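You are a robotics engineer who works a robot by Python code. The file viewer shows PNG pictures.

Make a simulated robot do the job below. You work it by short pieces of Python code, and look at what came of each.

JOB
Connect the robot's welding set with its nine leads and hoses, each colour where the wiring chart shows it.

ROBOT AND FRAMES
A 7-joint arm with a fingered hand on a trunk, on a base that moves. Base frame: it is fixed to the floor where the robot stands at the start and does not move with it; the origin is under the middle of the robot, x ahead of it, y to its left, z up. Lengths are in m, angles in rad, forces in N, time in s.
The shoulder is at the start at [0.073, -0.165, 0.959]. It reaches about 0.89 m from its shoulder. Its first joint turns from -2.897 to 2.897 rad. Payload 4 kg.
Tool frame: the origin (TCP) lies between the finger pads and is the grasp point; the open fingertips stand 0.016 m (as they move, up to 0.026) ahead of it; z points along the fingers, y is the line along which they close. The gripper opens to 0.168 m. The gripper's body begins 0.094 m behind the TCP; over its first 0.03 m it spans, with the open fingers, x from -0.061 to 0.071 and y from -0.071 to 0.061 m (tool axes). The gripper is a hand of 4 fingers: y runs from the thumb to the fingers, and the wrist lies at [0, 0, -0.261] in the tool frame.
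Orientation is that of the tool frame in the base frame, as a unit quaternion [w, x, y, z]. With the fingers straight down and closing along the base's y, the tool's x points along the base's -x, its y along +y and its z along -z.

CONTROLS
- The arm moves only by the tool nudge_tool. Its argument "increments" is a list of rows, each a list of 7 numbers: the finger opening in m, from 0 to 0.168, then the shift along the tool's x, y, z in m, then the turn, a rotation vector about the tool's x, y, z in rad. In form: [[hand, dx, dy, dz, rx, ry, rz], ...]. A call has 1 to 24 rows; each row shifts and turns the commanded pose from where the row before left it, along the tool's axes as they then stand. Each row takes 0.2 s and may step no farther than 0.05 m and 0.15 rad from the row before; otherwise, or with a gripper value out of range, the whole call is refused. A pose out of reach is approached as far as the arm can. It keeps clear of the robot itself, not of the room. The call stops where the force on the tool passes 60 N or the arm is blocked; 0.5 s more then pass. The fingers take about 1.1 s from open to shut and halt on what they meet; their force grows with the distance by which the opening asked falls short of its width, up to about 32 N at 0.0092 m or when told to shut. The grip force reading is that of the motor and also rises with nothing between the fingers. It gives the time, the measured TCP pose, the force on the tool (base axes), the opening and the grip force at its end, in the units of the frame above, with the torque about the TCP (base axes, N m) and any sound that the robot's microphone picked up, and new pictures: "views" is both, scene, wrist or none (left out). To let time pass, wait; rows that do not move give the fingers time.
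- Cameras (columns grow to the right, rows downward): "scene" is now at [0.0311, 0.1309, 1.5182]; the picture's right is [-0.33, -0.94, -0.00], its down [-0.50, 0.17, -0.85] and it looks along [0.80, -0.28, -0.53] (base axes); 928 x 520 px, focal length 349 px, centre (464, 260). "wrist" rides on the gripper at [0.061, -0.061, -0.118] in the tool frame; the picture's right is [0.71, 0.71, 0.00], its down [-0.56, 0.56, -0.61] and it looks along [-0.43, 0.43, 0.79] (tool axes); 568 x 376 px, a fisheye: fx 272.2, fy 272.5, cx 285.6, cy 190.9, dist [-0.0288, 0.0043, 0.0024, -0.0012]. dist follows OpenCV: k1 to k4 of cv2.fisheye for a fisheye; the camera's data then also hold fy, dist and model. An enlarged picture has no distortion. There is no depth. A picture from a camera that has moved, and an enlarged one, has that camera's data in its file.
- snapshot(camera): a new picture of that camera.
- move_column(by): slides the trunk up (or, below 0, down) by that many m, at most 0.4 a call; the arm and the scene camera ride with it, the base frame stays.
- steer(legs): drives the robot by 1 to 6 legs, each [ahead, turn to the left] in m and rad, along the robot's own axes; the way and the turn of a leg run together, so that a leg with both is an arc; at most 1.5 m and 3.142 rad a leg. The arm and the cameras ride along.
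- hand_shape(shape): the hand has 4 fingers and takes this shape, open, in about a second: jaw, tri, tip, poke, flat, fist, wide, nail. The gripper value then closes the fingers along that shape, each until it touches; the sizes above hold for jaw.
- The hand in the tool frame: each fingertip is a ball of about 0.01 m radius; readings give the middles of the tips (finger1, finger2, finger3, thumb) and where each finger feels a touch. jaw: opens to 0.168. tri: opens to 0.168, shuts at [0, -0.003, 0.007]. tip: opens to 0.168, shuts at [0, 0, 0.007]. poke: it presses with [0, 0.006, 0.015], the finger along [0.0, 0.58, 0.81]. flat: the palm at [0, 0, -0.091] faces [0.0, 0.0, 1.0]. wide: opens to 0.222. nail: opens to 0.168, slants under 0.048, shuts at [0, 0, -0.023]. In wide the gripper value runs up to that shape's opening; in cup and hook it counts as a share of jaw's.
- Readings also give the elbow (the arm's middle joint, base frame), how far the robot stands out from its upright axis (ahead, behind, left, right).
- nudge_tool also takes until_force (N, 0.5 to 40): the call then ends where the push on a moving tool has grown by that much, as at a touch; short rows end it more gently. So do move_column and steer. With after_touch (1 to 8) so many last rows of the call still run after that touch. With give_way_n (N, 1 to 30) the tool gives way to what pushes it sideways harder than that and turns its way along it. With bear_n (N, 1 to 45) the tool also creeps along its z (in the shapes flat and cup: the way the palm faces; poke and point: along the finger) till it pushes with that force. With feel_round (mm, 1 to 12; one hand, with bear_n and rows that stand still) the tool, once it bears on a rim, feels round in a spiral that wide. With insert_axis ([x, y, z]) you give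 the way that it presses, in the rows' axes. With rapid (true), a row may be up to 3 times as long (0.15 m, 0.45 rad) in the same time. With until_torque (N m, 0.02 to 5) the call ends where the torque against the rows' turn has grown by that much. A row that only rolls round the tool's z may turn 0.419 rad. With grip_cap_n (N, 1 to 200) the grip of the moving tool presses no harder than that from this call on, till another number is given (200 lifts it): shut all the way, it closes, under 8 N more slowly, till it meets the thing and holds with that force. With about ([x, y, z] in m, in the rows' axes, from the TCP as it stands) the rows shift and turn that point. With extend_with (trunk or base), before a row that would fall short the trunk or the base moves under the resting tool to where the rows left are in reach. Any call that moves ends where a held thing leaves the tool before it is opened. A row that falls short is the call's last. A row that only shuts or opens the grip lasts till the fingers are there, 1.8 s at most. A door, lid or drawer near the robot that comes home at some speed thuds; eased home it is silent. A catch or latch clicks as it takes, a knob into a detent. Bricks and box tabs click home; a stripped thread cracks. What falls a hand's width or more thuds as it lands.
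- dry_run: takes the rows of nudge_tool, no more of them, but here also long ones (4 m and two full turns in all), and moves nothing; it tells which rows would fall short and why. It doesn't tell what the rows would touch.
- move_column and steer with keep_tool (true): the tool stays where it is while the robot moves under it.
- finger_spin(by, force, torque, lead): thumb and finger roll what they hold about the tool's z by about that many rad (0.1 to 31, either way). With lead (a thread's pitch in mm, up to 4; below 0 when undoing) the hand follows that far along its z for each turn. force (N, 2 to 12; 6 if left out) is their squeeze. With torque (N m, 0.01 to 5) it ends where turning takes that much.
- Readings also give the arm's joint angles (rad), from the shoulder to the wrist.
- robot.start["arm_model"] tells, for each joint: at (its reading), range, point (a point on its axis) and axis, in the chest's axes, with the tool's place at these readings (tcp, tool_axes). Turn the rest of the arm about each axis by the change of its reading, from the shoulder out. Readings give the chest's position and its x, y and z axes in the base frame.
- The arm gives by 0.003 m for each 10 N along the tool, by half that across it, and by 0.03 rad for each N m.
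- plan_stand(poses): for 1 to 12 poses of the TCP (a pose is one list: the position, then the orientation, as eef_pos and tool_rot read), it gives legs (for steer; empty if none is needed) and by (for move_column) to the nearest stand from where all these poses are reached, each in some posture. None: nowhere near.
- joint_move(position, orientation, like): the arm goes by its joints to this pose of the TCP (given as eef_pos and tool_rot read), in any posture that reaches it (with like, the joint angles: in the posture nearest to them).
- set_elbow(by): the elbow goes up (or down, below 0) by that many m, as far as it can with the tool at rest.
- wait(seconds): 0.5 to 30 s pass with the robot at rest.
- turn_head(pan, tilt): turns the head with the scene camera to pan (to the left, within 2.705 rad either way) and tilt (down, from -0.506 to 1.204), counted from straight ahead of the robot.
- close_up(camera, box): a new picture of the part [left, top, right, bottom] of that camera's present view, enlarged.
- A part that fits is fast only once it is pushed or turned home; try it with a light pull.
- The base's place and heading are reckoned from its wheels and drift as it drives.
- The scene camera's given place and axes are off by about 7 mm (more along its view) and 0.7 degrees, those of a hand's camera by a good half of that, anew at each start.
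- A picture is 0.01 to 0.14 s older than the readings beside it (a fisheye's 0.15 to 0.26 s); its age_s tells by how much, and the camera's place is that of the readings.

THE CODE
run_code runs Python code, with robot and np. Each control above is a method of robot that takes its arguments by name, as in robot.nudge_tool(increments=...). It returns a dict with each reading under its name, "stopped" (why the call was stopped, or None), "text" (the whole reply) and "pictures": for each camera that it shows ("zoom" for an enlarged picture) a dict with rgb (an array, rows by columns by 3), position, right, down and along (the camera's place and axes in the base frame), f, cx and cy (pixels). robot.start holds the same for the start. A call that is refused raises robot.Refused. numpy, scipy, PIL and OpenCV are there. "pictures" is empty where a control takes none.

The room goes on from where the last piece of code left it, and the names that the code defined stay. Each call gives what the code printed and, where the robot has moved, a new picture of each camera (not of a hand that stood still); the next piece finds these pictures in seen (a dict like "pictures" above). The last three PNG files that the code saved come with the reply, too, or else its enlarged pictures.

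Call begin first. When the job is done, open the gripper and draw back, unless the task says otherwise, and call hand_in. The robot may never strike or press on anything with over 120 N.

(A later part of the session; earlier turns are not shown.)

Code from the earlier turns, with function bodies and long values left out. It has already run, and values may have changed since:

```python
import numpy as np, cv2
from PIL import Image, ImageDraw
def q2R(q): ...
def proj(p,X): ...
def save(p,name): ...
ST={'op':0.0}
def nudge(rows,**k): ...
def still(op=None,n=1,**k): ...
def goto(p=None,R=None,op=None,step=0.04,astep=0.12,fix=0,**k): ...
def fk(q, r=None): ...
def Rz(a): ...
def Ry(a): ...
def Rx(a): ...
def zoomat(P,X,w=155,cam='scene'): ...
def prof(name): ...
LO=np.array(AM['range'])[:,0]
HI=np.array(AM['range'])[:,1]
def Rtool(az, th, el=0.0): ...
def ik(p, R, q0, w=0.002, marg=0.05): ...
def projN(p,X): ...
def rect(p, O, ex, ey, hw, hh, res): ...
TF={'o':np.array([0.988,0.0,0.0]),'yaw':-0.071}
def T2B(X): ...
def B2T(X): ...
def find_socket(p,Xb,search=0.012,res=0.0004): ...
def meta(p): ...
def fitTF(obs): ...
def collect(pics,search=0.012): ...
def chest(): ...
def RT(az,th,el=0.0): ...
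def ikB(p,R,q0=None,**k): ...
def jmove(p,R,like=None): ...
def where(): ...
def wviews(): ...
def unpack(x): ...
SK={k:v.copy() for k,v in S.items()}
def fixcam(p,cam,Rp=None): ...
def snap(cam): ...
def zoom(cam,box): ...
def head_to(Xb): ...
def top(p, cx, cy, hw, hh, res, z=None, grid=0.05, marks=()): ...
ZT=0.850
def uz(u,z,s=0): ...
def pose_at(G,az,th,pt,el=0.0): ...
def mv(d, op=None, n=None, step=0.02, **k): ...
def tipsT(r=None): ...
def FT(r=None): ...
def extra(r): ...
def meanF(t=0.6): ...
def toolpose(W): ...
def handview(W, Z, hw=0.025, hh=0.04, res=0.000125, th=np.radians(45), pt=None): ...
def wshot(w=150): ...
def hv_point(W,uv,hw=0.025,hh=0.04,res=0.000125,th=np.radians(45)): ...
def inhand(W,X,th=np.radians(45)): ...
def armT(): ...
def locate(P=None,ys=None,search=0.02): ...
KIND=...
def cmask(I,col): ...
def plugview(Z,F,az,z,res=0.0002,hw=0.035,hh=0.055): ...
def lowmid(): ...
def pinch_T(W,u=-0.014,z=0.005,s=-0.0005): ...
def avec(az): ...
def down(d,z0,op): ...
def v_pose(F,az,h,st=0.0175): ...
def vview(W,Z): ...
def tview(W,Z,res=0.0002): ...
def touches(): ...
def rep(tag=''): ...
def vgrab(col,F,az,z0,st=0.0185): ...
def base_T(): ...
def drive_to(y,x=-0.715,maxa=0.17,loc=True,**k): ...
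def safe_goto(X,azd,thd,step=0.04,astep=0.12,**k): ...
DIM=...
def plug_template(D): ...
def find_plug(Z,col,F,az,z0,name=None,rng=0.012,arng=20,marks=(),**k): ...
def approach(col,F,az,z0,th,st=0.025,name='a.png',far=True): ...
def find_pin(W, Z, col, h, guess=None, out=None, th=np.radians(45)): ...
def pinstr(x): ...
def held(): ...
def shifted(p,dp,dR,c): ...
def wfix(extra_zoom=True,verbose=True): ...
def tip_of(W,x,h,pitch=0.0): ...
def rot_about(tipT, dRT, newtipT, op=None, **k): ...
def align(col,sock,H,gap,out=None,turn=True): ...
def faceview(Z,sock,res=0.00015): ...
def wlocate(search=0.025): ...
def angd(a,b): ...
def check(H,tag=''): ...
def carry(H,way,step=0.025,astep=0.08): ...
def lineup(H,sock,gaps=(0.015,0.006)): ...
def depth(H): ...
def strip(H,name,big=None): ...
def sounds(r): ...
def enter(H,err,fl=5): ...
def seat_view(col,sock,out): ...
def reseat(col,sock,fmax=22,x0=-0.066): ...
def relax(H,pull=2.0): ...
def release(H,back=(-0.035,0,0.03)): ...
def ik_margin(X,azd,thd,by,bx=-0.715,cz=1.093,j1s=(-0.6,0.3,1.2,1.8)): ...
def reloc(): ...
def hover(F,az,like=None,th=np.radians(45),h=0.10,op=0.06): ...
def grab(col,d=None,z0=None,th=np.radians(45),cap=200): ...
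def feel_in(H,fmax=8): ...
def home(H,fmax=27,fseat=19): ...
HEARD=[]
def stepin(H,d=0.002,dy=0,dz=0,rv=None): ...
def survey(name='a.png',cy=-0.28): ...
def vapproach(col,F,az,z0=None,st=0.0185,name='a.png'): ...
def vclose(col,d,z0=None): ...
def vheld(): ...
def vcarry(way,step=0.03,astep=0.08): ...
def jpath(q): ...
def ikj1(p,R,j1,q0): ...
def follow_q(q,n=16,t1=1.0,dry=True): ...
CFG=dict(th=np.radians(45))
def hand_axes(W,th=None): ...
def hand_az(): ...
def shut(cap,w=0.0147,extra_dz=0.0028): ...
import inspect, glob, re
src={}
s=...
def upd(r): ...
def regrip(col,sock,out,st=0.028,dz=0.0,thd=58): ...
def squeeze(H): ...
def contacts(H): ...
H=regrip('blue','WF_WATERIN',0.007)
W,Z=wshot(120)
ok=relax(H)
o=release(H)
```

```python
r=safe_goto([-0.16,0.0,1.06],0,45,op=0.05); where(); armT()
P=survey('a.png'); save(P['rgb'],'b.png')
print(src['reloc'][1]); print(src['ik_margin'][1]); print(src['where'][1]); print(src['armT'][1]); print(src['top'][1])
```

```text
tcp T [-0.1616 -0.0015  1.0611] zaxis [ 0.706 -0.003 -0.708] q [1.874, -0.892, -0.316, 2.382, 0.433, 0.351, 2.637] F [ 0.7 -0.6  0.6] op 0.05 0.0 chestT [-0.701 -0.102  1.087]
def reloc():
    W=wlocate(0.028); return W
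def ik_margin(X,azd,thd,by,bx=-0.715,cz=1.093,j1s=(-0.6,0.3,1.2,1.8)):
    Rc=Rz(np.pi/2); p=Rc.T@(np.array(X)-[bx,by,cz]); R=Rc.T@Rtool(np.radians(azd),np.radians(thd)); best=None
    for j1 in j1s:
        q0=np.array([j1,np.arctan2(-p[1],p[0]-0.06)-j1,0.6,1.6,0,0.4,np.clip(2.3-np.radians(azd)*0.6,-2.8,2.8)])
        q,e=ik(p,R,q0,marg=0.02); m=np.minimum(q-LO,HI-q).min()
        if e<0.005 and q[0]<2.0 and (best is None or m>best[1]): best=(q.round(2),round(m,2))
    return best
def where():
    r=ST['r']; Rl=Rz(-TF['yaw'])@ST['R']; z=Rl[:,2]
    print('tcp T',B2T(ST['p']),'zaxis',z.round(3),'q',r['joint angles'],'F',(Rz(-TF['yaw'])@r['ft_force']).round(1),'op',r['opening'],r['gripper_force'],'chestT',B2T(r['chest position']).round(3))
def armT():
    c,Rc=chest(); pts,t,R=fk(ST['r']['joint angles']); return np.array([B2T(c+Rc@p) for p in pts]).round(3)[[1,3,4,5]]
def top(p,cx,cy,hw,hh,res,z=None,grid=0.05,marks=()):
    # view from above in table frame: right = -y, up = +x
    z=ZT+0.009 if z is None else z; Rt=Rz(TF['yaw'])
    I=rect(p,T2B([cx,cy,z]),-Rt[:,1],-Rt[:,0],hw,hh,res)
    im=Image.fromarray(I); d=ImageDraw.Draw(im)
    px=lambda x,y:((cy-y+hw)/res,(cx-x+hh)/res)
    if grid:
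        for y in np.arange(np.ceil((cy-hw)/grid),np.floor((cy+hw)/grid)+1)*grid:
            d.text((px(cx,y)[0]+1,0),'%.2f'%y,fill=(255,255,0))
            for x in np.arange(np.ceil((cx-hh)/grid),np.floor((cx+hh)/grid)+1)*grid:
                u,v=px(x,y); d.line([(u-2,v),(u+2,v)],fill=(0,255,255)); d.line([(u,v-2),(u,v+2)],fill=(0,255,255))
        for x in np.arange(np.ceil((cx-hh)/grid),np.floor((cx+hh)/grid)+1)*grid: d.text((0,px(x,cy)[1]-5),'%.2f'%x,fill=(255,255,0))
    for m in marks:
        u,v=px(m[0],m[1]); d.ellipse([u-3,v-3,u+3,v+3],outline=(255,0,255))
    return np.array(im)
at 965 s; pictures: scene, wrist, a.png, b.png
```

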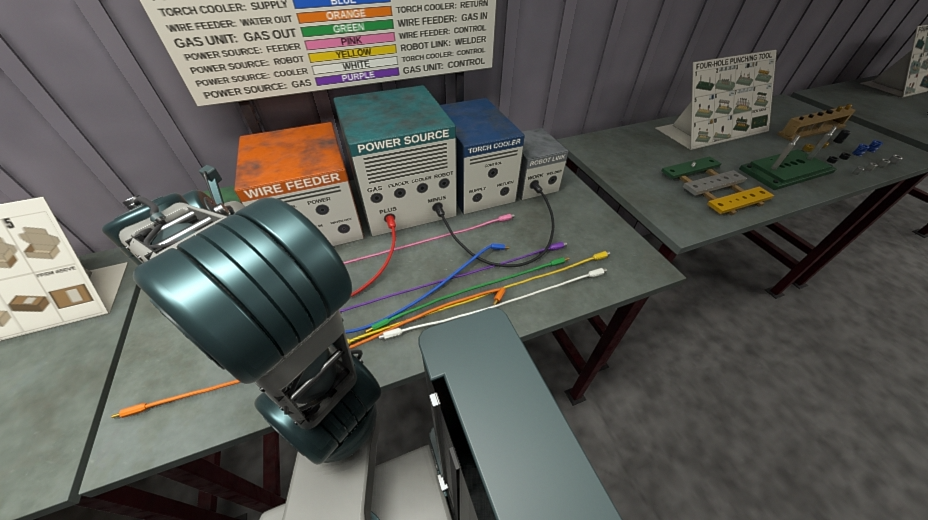

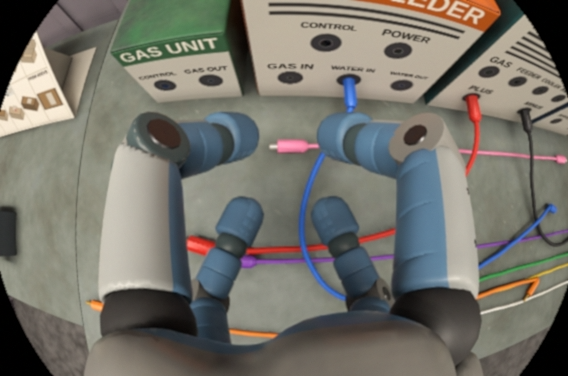

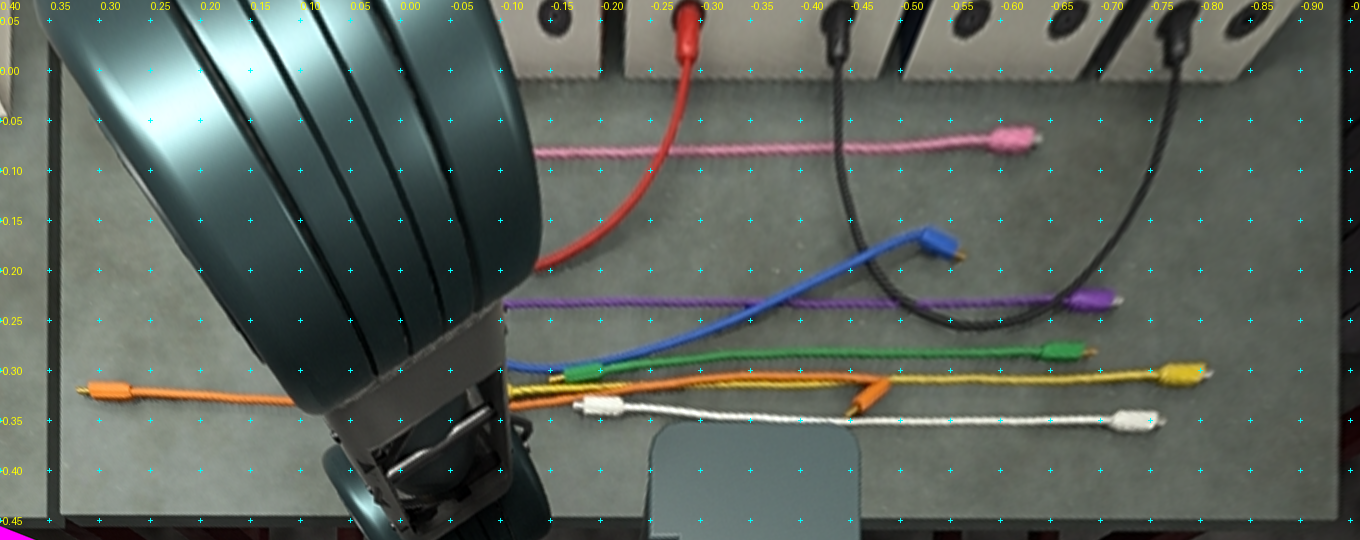

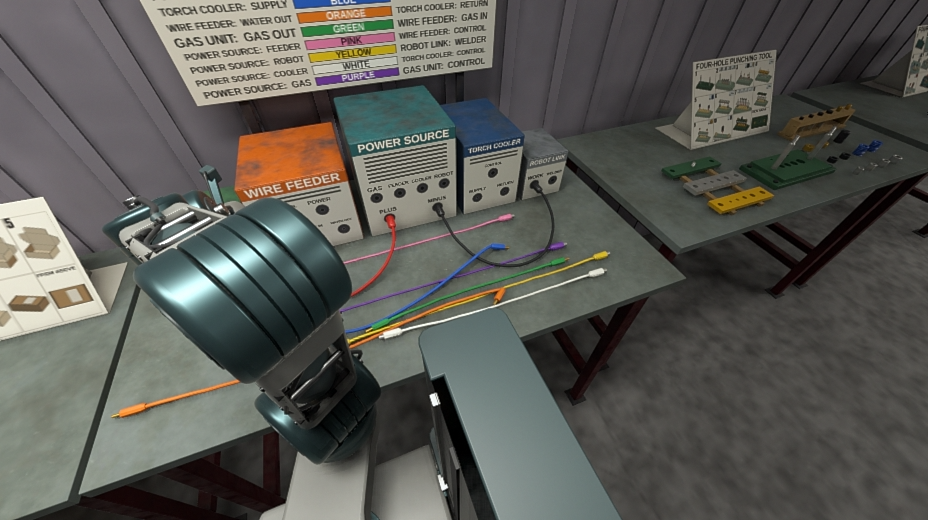

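```python
drive_to(-0.30,x=-0.70,loc=False); W=wlocate(0.028)
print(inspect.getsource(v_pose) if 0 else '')
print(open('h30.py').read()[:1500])
for azd in (-122,-90,-50):
    for thd in (0,45):
        print(azd,thd,ik_margin([-0.17,-0.54,0.87],azd,thd,base_T()[0][1],bx=base_T()[0][0]))
where()
```

```text
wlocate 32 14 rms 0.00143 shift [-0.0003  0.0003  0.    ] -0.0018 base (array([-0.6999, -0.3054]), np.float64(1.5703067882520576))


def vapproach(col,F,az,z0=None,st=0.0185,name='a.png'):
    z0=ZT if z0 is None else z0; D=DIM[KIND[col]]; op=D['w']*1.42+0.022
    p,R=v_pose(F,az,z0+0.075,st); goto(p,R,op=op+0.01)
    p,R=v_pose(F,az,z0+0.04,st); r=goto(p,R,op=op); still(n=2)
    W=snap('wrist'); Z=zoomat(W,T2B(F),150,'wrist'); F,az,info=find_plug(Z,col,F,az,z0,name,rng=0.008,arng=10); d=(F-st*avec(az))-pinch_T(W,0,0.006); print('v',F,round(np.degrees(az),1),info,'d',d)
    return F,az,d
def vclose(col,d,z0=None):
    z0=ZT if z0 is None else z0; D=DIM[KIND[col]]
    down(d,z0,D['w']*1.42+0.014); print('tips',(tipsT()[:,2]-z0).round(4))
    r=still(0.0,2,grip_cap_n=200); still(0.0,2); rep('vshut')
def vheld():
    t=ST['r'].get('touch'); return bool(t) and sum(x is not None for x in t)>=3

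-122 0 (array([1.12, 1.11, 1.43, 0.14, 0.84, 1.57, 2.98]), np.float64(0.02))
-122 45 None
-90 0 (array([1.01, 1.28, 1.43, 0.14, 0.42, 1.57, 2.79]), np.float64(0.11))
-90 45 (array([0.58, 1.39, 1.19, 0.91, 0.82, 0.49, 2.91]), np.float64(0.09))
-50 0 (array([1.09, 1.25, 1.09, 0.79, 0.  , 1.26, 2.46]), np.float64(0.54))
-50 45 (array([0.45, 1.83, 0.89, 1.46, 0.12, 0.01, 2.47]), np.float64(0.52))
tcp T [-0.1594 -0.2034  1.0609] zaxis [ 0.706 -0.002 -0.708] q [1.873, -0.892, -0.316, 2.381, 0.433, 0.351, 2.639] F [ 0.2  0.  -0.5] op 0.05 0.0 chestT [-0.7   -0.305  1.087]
at 967 s; pictures: scene, wrist, 1139_zoom.png, 1140_zoom.png, 1141_zoom.png
```

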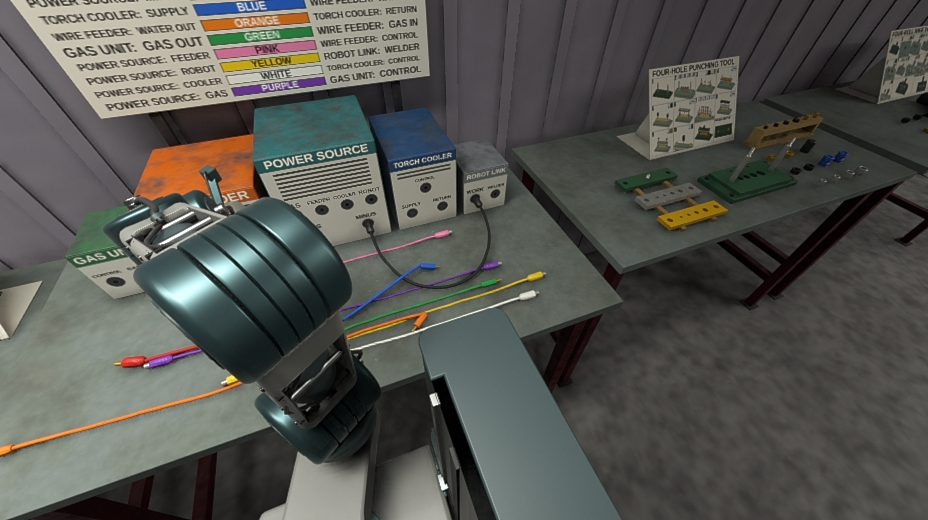

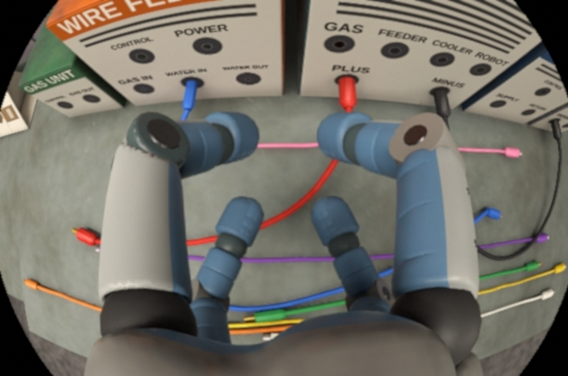

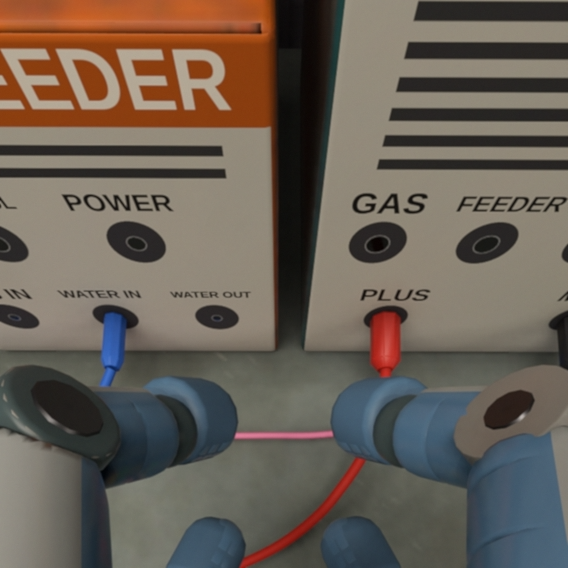

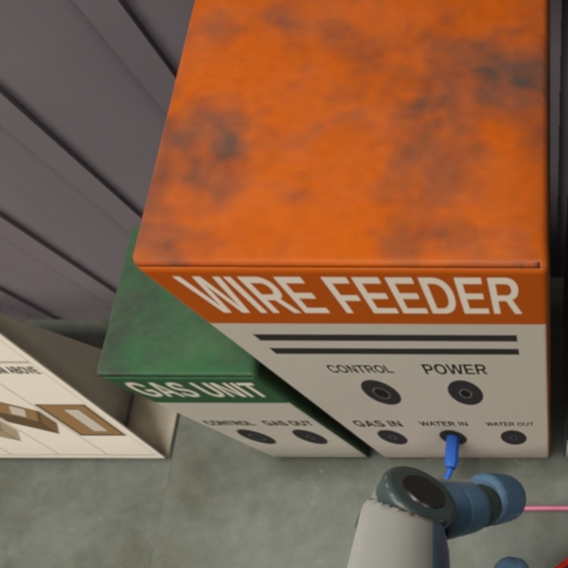

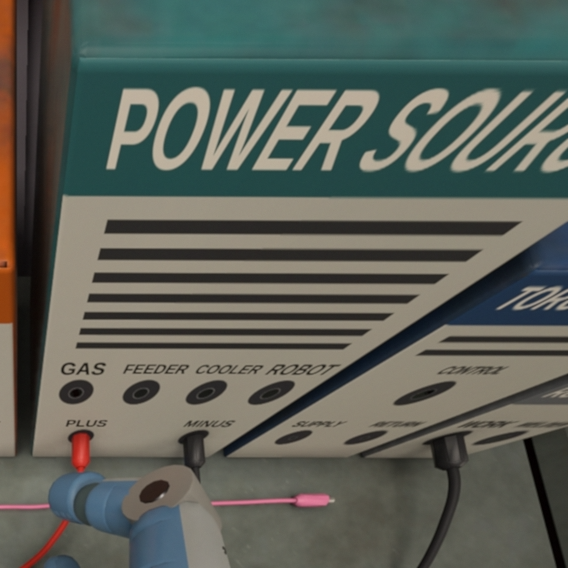

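```python
s='''
def v_pose(F,az,z,st=0.0185,k=0):
    G=np.array([F[0],F[1],z])-st*avec(az); return pose_at(G,az+k*np.pi/2,0.0,uz(0,0.006))
def vapproach(col,F,az,z0=None,st=0.0185,name='a.png',k=0,far=True,rng=0.012,arng=20):
    z0=ZT if z0 is None else z0; D=DIM[KIND[col]]; op=D['w']*1.42+0.022
    if far: p,R=v_pose(F,az,z0+0.085,st,k); goto(p,R,op=op+0.01)
    p,R=v_pose(F,az,z0+0.045,st,k); r=goto(p,R,op=op+0.008); still(n=2)
    W=snap('wrist'); Z=zoomat(W,T2B([F[0],F[1],z0+0.008]),150,'wrist'); F,az,info=find_plug(Z,col,F,az,z0,name,rng=rng,arng=arng); d=(F-st*avec(az))-pinch_T(W,0,0.006); print('v',F,round(np.degrees(az),1),info,'d',d)
    return F,az,d
'''
open('h33.py','w').write(s); exec(s)
r=safe_goto([-0.19,-0.45,1.03],-15,20)
F,az,d=vapproach('blue',[-0.18,-0.548],np.radians(-120),k=1); where()
```

```text
v [-0.1793 -0.5505  0.8573] -100.4 {'score': np.float64(0.53)} d [-0.0042 -0.0006 -0.0369]
tcp T [-0.1708 -0.5327  0.9008] zaxis [ 0.  0. -1.] q [2.306, -0.328, 0.602, 1.527, -0.002, 1.012, 2.478] F [-0.6 -0.2  0.9] op 0.0507 0.0 chestT [-0.699 -0.307  1.086]
at 971 s; pictures: scene, wrist, a.png
```

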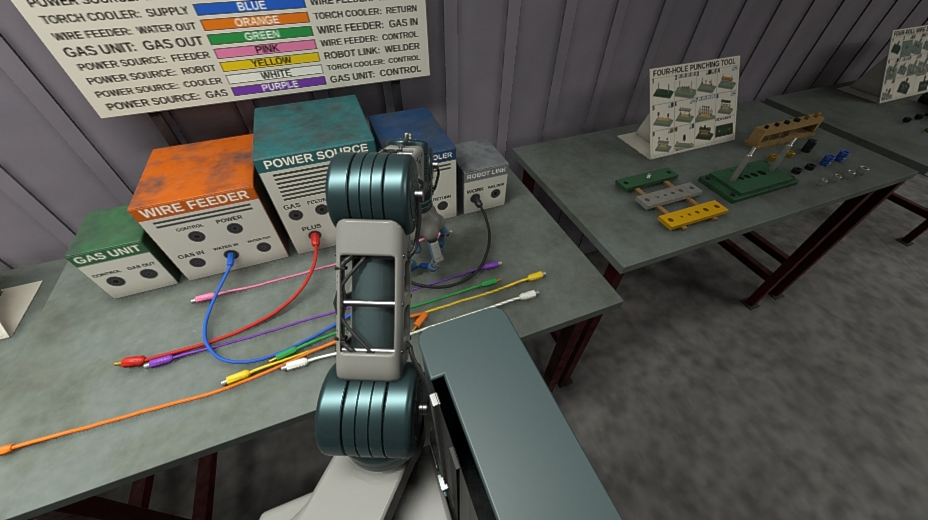

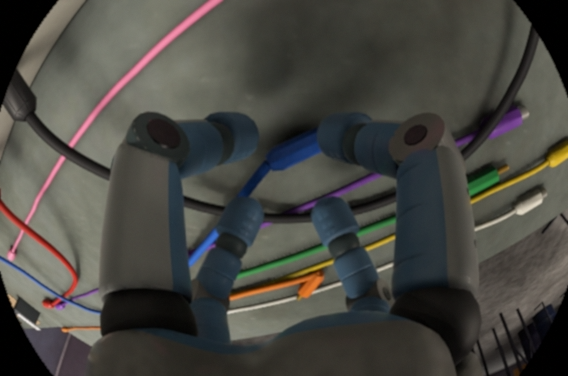

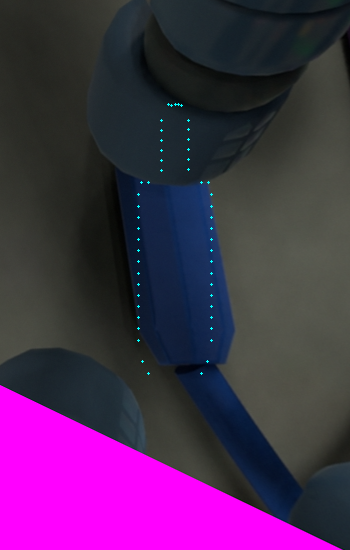

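```python
r=goto(ST['p']+Rz(TF['yaw'])@np.array([0.0,-0.01,0.04]),op=0.10); still(n=2)
X=T2B([-0.172,-0.535,0.86])
W=snap('wrist'); Z1=zoomat(W,X,100,'wrist'); S=snap('scene'); Z2=zoomat(S,X,50,'scene')
a=top(Z1,-0.172,-0.535,0.05,0.035,0.0002,z=ZT+0.0074,grid=0.01); b=top(Z2,-0.172,-0.535,0.05,0.035,0.0002,z=ZT+0.0074,grid=0.01)
save(np.vstack([a,b]),'a.png'); save(Z1['rgb'],'b.png'); print(B2T(Z1['position']),B2T(Z2['position']))
```

```text
[-0.096  -0.5832  1.0544] [-0.7701 -0.3996  1.5332]
at 972 s; pictures: scene, wrist, a.png, b.png
```

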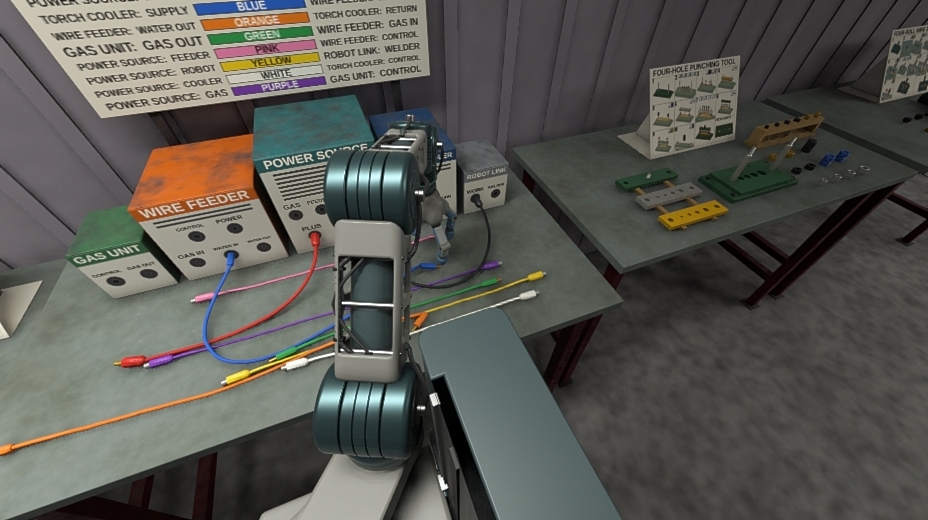

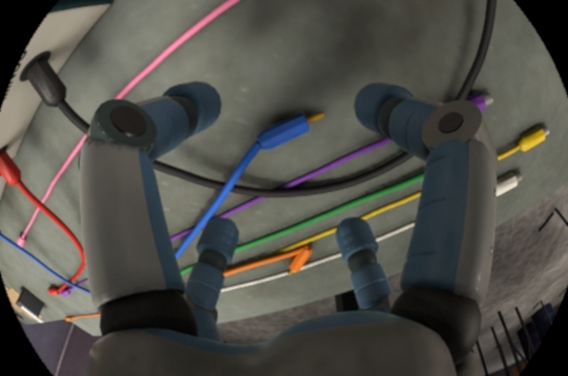

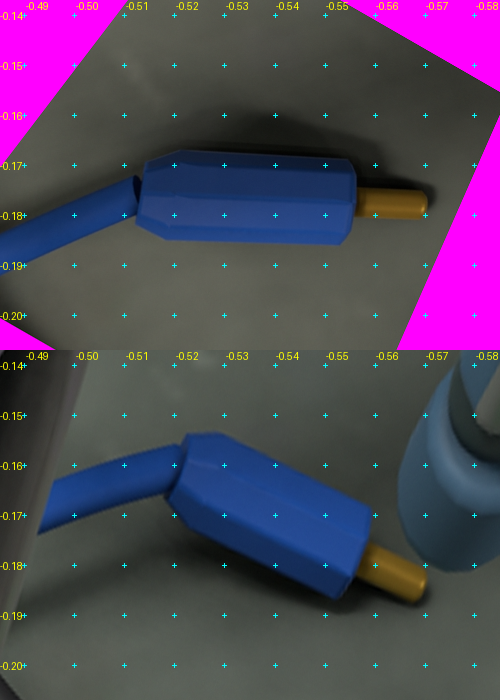

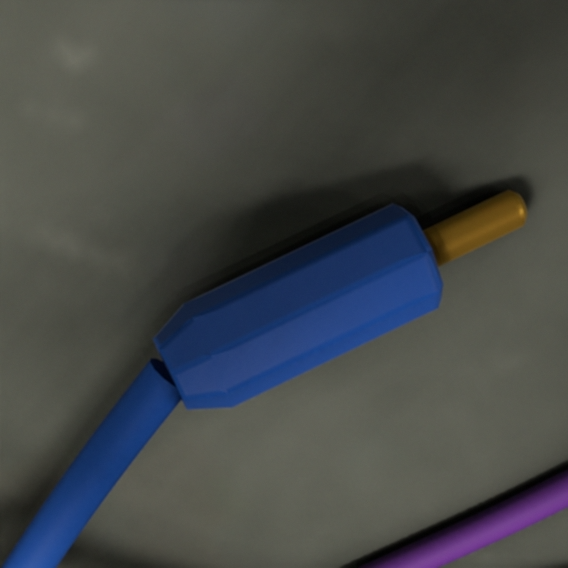

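```python
def tri2(Za,Zb,pa,pb,z):
    # apparent table points of the two cameras -> 3D point
    A=[];b=[]
    for Zc,q in ((Za,pa),(Zb,pb)):
        c=B2T(Zc['position']); d=np.array([q[0],q[1],z])-c; d/=np.linalg.norm(d); M=np.eye(3)-np.outer(d,d); A.append(M); b.append(M@c)
    return np.linalg.lstsq(np.vstack(A),np.concatenate(b),rcond=None)[0]
rear=tri2(Z1,Z2,(-0.1760,-0.5127),(-0.1615,-0.5205),ZT+0.0074); tip=tri2(Z1,Z2,(-0.1778,-0.5703),(-0.1842,-0.5698),ZT+0.0074)
v=tip-rear; print(rear,tip,np.linalg.norm(v),np.degrees(np.arctan2(v[1],v[0])),np.degrees(np.arcsin(v[2]/np.linalg.norm(v))))
print(LO,HI)
for by in (-0.305,-0.27,-0.23):
    for thd in (38,45): print(by,thd,ik_margin([-0.172,-0.53,0.88],-100,thd,by,bx=-0.70), ik_margin([-0.03,-0.547,0.918],0,55,by,bx=-0.70))
```

```text
[-0.1715 -0.5177  0.869 ] [-0.1799 -0.5705  0.8526] 0.05594447492743313 -99.03124996797324 -17.087095456183945
[-2.8623 -2.3562 -1.4661  0.0349 -1.4661 -2.0071 -3.002 ] [2.8623 2.3562 2.0595 2.5656 1.4661 2.0071 3.002 ]
-0.305 38 (array([0.78, 1.18, 1.14, 0.91, 0.9 , 0.7 , 2.97]), np.float64(0.03)) (array([ 1.49,  1.02,  0.84,  1.56, -0.72,  0.03,  1.72]), np.float64(0.74))
-0.305 45 (array([0.77, 1.14, 1.19, 0.9 , 1.  , 0.59, 2.98]), np.float64(0.02)) (array([ 1.49,  1.02,  0.84,  1.56, -0.72,  0.03,  1.72]), np.float64(0.74))
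-0.27 38 (array([0.87, 1.15, 1.15, 0.88, 0.88, 0.69, 2.94]), np.float64(0.06)) (array([ 1.56,  0.99,  0.9 ,  1.45, -0.75,  0.09,  1.74]), np.float64(0.72))
-0.27 45 (array([0.84, 1.12, 1.2 , 0.86, 0.97, 0.58, 2.94]), np.float64(0.06)) (array([ 1.56,  0.99,  0.9 ,  1.45, -0.75,  0.09,  1.74]), np.float64(0.72))
-0.23 38 (array([0.99, 1.09, 1.17, 0.84, 0.85, 0.68, 2.9 ]), np.float64(0.11)) (array([ 1.66,  0.92,  0.97,  1.3 , -0.78,  0.16,  1.77]), np.float64(0.69))
-0.23 45 (array([0.95, 1.08, 1.22, 0.82, 0.94, 0.57, 2.9 ]), np.float64(0.1)) (array([ 1.66,  0.92,  0.97,  1.3 , -0.78,  0.16,  1.77]), np.float64(0.69))
at 972 s; pictures: none, as the robot has not moved
```

```python
r=safe_goto([-0.19,-0.55,1.0],-30,10,op=0.05)
drive_to(-0.255,x=-0.70,loc=False); W=wlocate(0.02)
az=np.radians(-99); F=np.array([-0.1775,-0.5555,0]); thw=np.radians(38)
r=hover(F,az,like=[0.9,1.13,1.15,0.87,0.87,0.69,2.92],th=thw,h=0.09,op=0.055)
F,az,d=approach('blue',F,az,ZT+0.006,thw,st=0.028,far=False); where()
```

```text
wlocate 7 5 rms 0.00046 shift [-0.0009 -0.0005  0.    ] -0.0035 base (array([-0.6973, -0.2566]), np.float64(1.5737567541643165))
ik [0.97 1.08 0.99 0.88 0.95 0.77 2.76] 0.0
tcp T [-0.1748 -0.5405  0.9526] zaxis [-0.094 -0.611 -0.786] q [0.976, 1.072, 0.984, 0.897, 0.942, 0.763, 2.77] F [-0.  -0.5  0.2] op 0.0563 0.0 chestT [-0.697 -0.256  1.087]
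near [-0.1741 -0.5533  0.8633] -100.1 {'score': np.float64(0.86)} d [ 0.0032  0.0006 -0.031 ]
tcp T [-0.1724 -0.5354  0.9059] zaxis [-0.094 -0.611 -0.786] q [0.923, 1.131, 1.073, 0.902, 0.873, 0.703, 2.866] F [ 0.7  0.1 -0.5] op 0.0425 0.1 chestT [-0.697 -0.256  1.087]
at 980 s; pictures: scene, wrist, a.png
```

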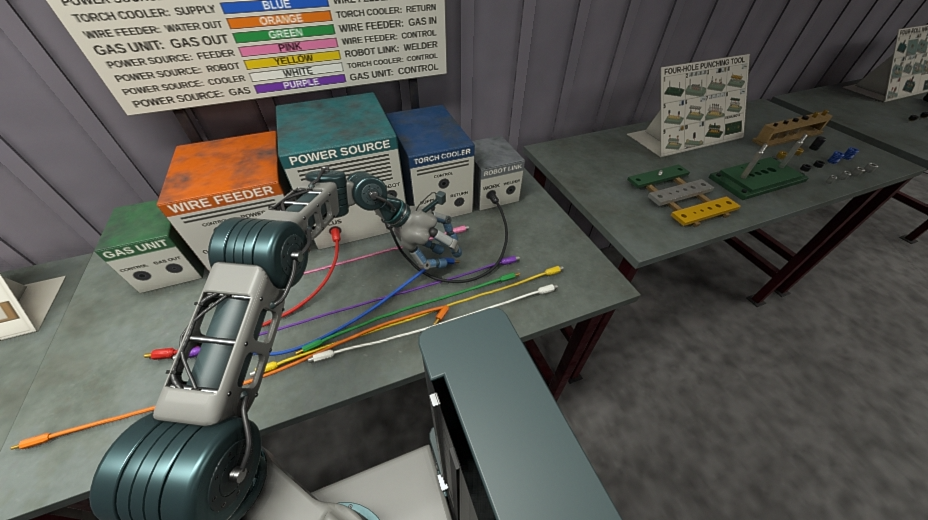

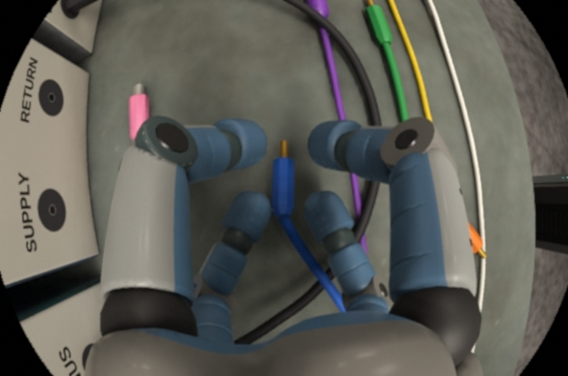

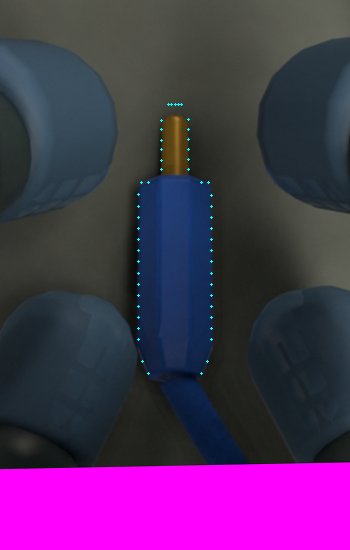

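```python
mv([d[0],d[1],0],n=1); mv([0,0,d[2]+0.008],op=0.033,n=3); r=mv([0,0,-0.008],n=8,until_force=2.0); still(n=1)
print((tipsT()[:,2]-ZT).round(4),FT().round(1),'stopped in row' in r['text'], (B2T(ST['p']+ST['R']@uz(-0.01385,0.004))[2]-ZT).round(4))
W,Z=wshot(); F2,az2,info=find_plug(Z,'blue',F,az,ZT+0.006,'a.png',rng=0.005,arng=8); print(F2,np.degrees(az2),(F2-0.028*avec(az2))-pinch_T(W,-0.01385,0.004))
S=snap('scene'); Z2=zoomat(S,T2B([-0.172,-0.535,0.865]),60,'scene'); save(Z2['rgb'],'b.png')
```

```text
[0.034  0.0112 0.0109 0.0352] [-0.8 -0.1  0.9] True 0.0167
[-0.1746 -0.5539  0.8633] -100.34416780292766 [ 0.0007 -0.002  -0.0034]
at 984 s; pictures: scene, wrist, a.png, b.png
```

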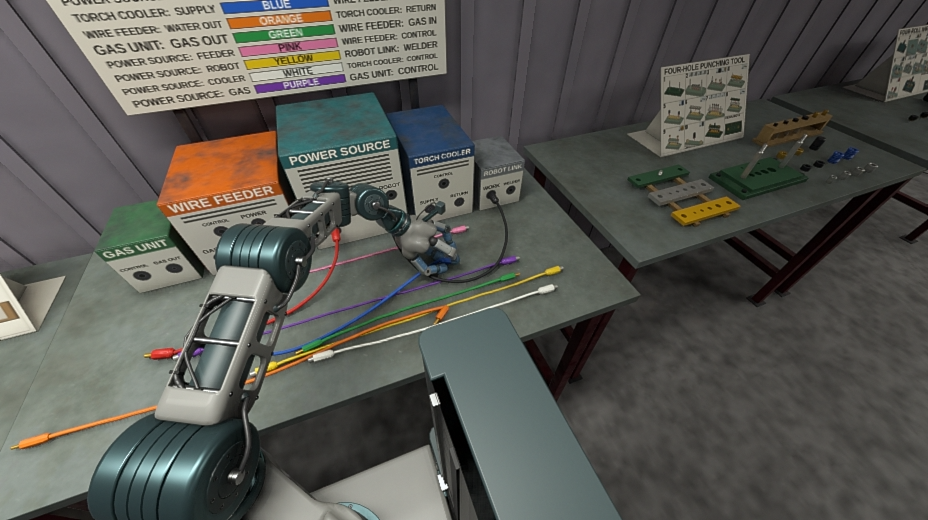

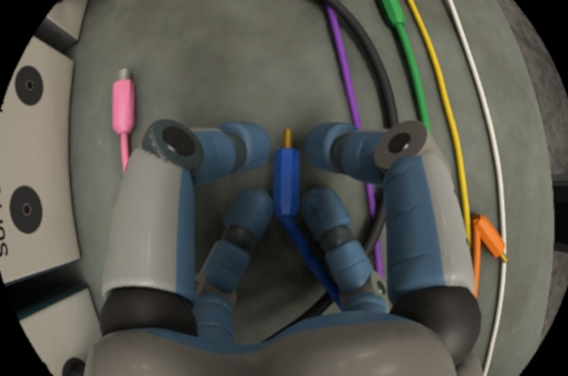

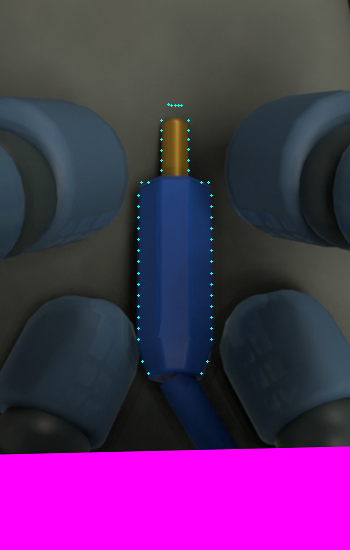

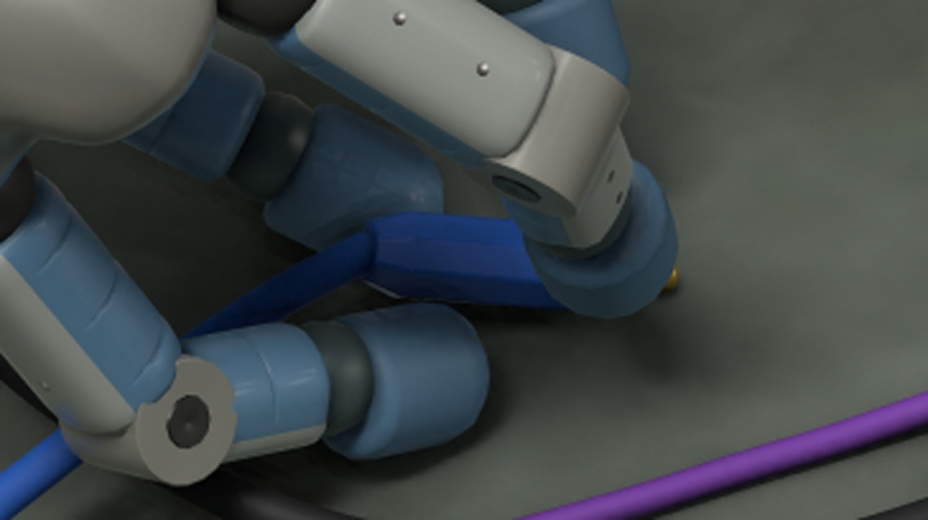

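```python
CFG['th']=np.radians(55); a_=avec(az2)
mv(0.003*a_+[0,0,0.0005],n=1)
r=shut(200,extra_dz=0.0005); still(0.0,2); rep('shut')
W0,Z0=wshot(); p_,a_,s_,u_=hand_axes(W0); tipw=T2B([F2[0],F2[1],ZT+0.0026])+np.r_[(Rz(TF['yaw'])@avec(az2))[:2]*0.0135,0]
h=float((tipw-p_)@u_); print('h',h,'a',(tipw-p_)@a_,FT().round(1))
L=[]; x,sc=find_pin(W0,Z0,'blue',h,guess=((tipw-p_)@a_,0,0,1),out=L); print(pinstr(x),sc)
H=dict(h=h,x=x,x0=x.copy(),col='blue',L=L)
mv([0,0,0.02],n=2); check(H,'lift'); strip(H,'a.png',wshot()[1])
```

```text
shut op 0.0242 gf 22.2 r/z [(5.9, -0.3), (14.9, 3.8), (20.7, 6.7), (12.0, 1.1)] usz [None, (-9.1, -4.5, 2.1), (-12.9, 9.0, 4.5), None] []
h -0.01313974478297929 a 0.03652216162727041 [-0.9 -0.8  1. ]
a 43.0 s 2.2 yaw -1.0 sc 0.986 0.6875599728126148
lift op 0.0238 gf 22.6 r/z [(5.9, -0.3), (14.9, 3.8), (20.7, 6.7), (12.0, 1.1)] usz [None, (-8.7, -3.7, 2.9), (-12.5, 8.0, 5.0), None] []
      a 42.4 s 1.9 yaw -1.4 sc 0.961 0.67
at 989 s; pictures: scene, wrist, a.png
```

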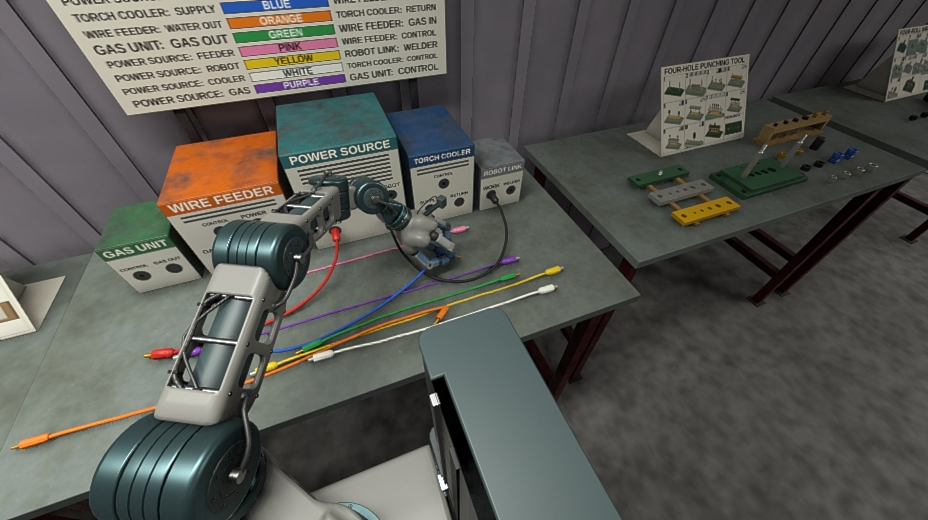

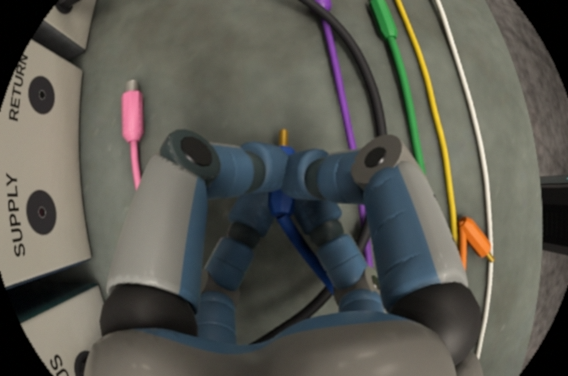

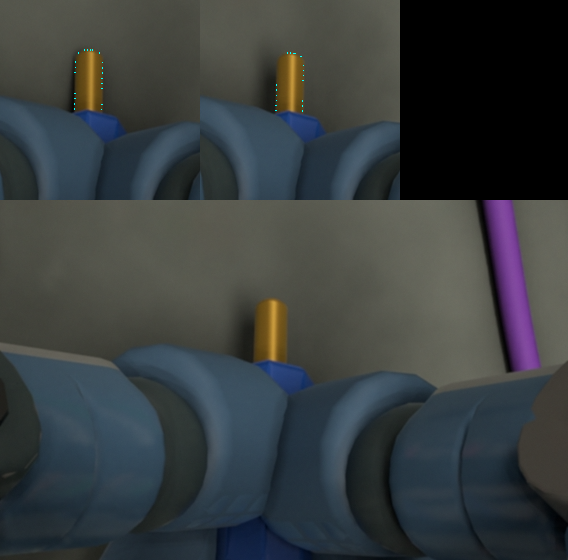

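```python
W,Z=wshot(); p_,a_,s_,u_=hand_axes(W); tipB=p_+a_*H['x'][0]+s_*H['x'][1]+u_*H['h']
S=snap('scene'); Z2=zoomat(S,tipB-a_*0.025,50,'scene')
im=Image.fromarray(Z2['rgb']); dr=ImageDraw.Draw(im)
for k in (0,0.016,0.0495,0.056):
    u,v=proj(Z2,tipB-a_*k); dr.ellipse([u-3,v-3,u+3,v+3],outline=(0,255,255))
for t in ST['r']['fingertips']:
    u,v=proj(Z2,ST['p']+ST['R']@np.array(t)); dr.ellipse([u-3,v-3,u+3,v+3],outline=(255,0,255))
im.save('a.png'); rep()
```

```text
op 0.0238 gf 22.6 r/z [(5.9, -0.3), (14.9, 3.8), (20.7, 6.7), (12.0, 1.1)] usz [None, (-8.7, -3.7, 2.9), (-12.5, 8.0, 5.0), None] []
at 989 s; pictures: a.png
```

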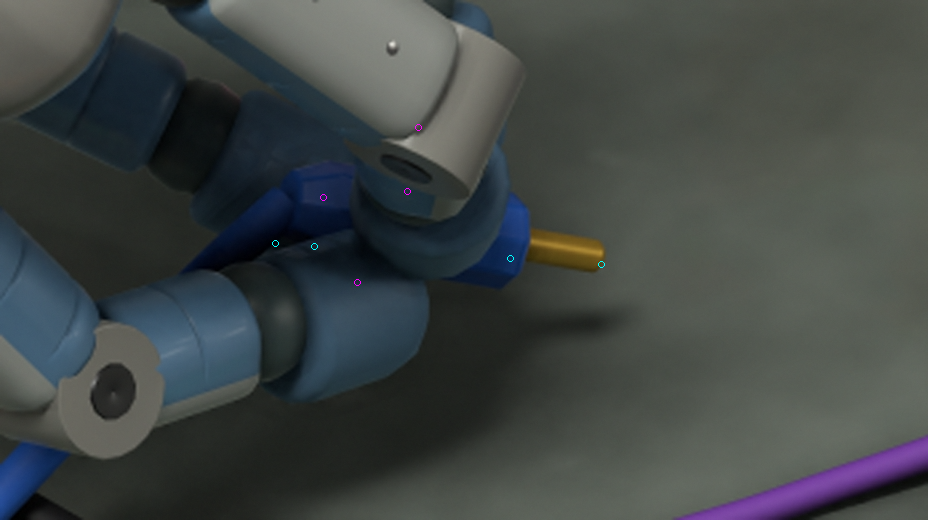

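```python
CFG['th']=np.radians(66); H['h']=-0.003; H['x']=np.array([0.0427,0.002,0,1.0])
ok=carry(H,[([-0.18,-0.54,0.95],-65,50),([-0.14,-0.547,0.95],-25,60),([-0.09,-0.547,0.925],0,66)]); where()
W,Z=wshot(); strip(H,'a.png',Z)
p_,a_,s_,u_=hand_axes(W); tipB=p_+a_*H['x'][0]+s_*H['x'][1]+u_*H['h']
S=snap('scene'); Z2=zoomat(S,tipB-a_*0.025,60,'scene'); save(Z2['rgb'],'b.png')
```

```text
[-0.18, -0.54, 0.95] op 0.0237 gf 22.1 r/z [(5.9, -0.3), (14.9, 3.8), (20.7, 6.7), (12.0, 1.1)] usz [None, (-9.2, -4.2, 2.9), (-11.8, 9.3, 5.1), None] []
      a 41.9 s 1.8 yaw -1.0 sc 0.937 0.66
[-0.14, -0.547, 0.95] op 0.0231 gf 22.4 r/z [(5.9, -0.3), (13.9, 3.8), (20.7, 6.7), (11.2, 1.1)] usz [None, (-8.5, -4.0, 3.2), (-12.5, 9.1, 5.3), None] []
      a 41.5 s 1.9 yaw -0.9 sc 0.941 0.76
[-0.09, -0.547, 0.925] op 0.0224 gf 22.3 r/z [(5.9, -0.3), (15.2, 4.1), (20.7, 6.7), (10.9, 2.3)] usz [None, (-8.3, -4.5, 2.6), (-12.0, 8.8, 5.5), None] []
      a 41.3 s 2.0 yaw -0.9 sc 0.937 0.72
tcp T [-0.0907 -0.5484  0.9249] zaxis [ 0.914  0.004 -0.406] q [1.045, 1.758, 1.253, 0.899, -1.068, 0.175, 1.805] F [-0.2  0.3  0.4] op 0.0224 22.3 chestT [-0.698 -0.255  1.088]
at 995 s; pictures: scene, wrist, a.png, b.png
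```

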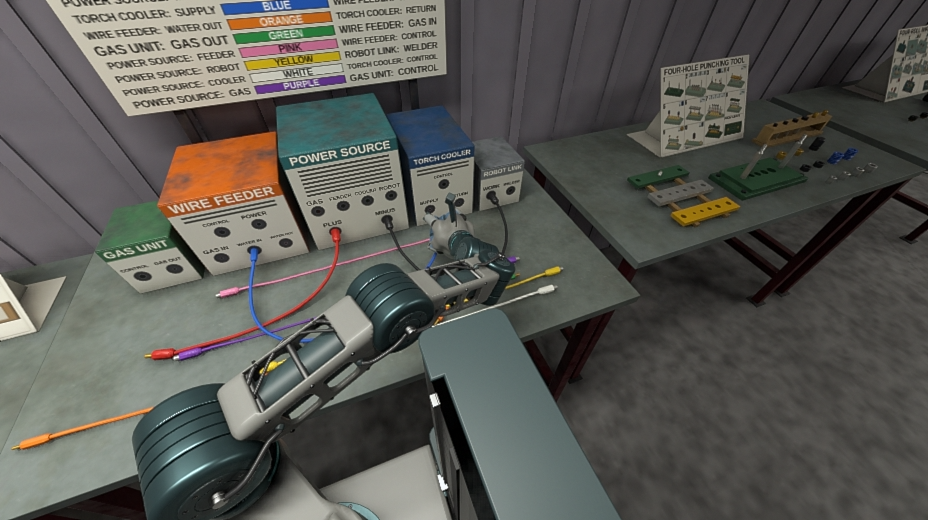

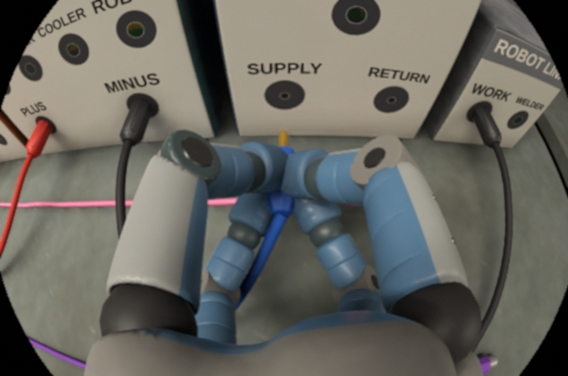

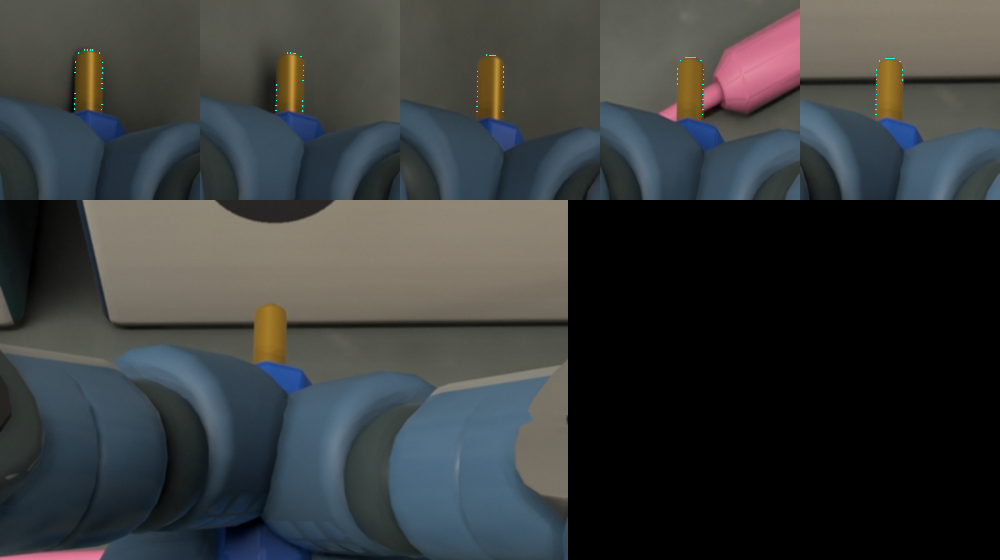

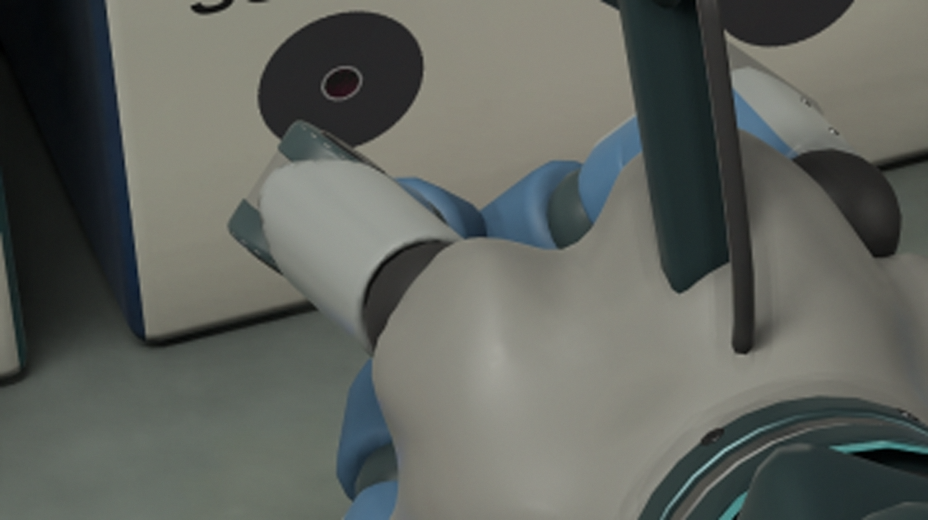

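```python
err=lineup(H,'TC_SUPPLY',gaps=(0.016,0.008)); d0=enter(H,err,fl=2.5); rep(); contacts(H)
W,Z=wshot(120); save(Z['rgb'],'a.png'); print(armT())
```

```text
wfix ['PS_COOLER', 'PS_FEEDER', 'PS_ROBOT', 'TC_CONTROL', 'TC_RETURN', 'TC_SUPPLY'] dp [-2.6  3.   1.5] dr [ -2.6   7.7 -13. ] res 0.4
 pin a 41.3 s 2.1 yaw -0.7 sc 0.941 sc 0.73 tip-sock mm [-53.9   1.3  19.5] axis [ 1.    -0.021 -0.007] seen
wfix ['PS_COOLER', 'PS_ROBOT', 'RL_WELDER', 'TC_CONTROL', 'TC_RETURN', 'TC_SUPPLY'] dp [-3.3 -1.2 -1.3] dr [2.5 0.9 1.3] res 0.3
 pin a 41.0 s 1.9 yaw -1.1 sc 0.928 sc 0.7 tip-sock mm [-15.6  -0.1  -1.7] axis [1.    0.007 0.006] seen
wfix ['PS_COOLER', 'PS_ROBOT', 'RL_WELDER', 'TC_CONTROL', 'TC_RETURN', 'TC_SUPPLY'] dp [-2.9  1.  -0.6] dr [2.8 1.2 2.9] res 0.28
 pin a 41.1 s 1.9 yaw -0.9 sc 0.942 sc 0.76 tip-sock mm [-7.7  0.6 -0.5] axis [1.    0.011 0.005] seen
enter [-3.8  2.2 -0.9] [-0.8  0.2  0.1] []
 op 0.0219 gf 22.6 r/z [(5.9, -0.3), (14.0, 4.3), (20.7, 6.7), (10.9, 2.3)] usz [None, (-8.8, -3.7, 3.2), (-11.9, 9.5, 5.3), None] []
   contact [-43.   -6.7  -6.1]
   contact [-42.6   6.5  -9.8]
[[-0.545 -0.133  1.009]
 [-0.435 -0.372  1.116]
 [-0.353 -0.552  1.032]
 [-0.281 -0.555  1.011]]
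at 1000 s; pictures: scene, wrist, a.png
```

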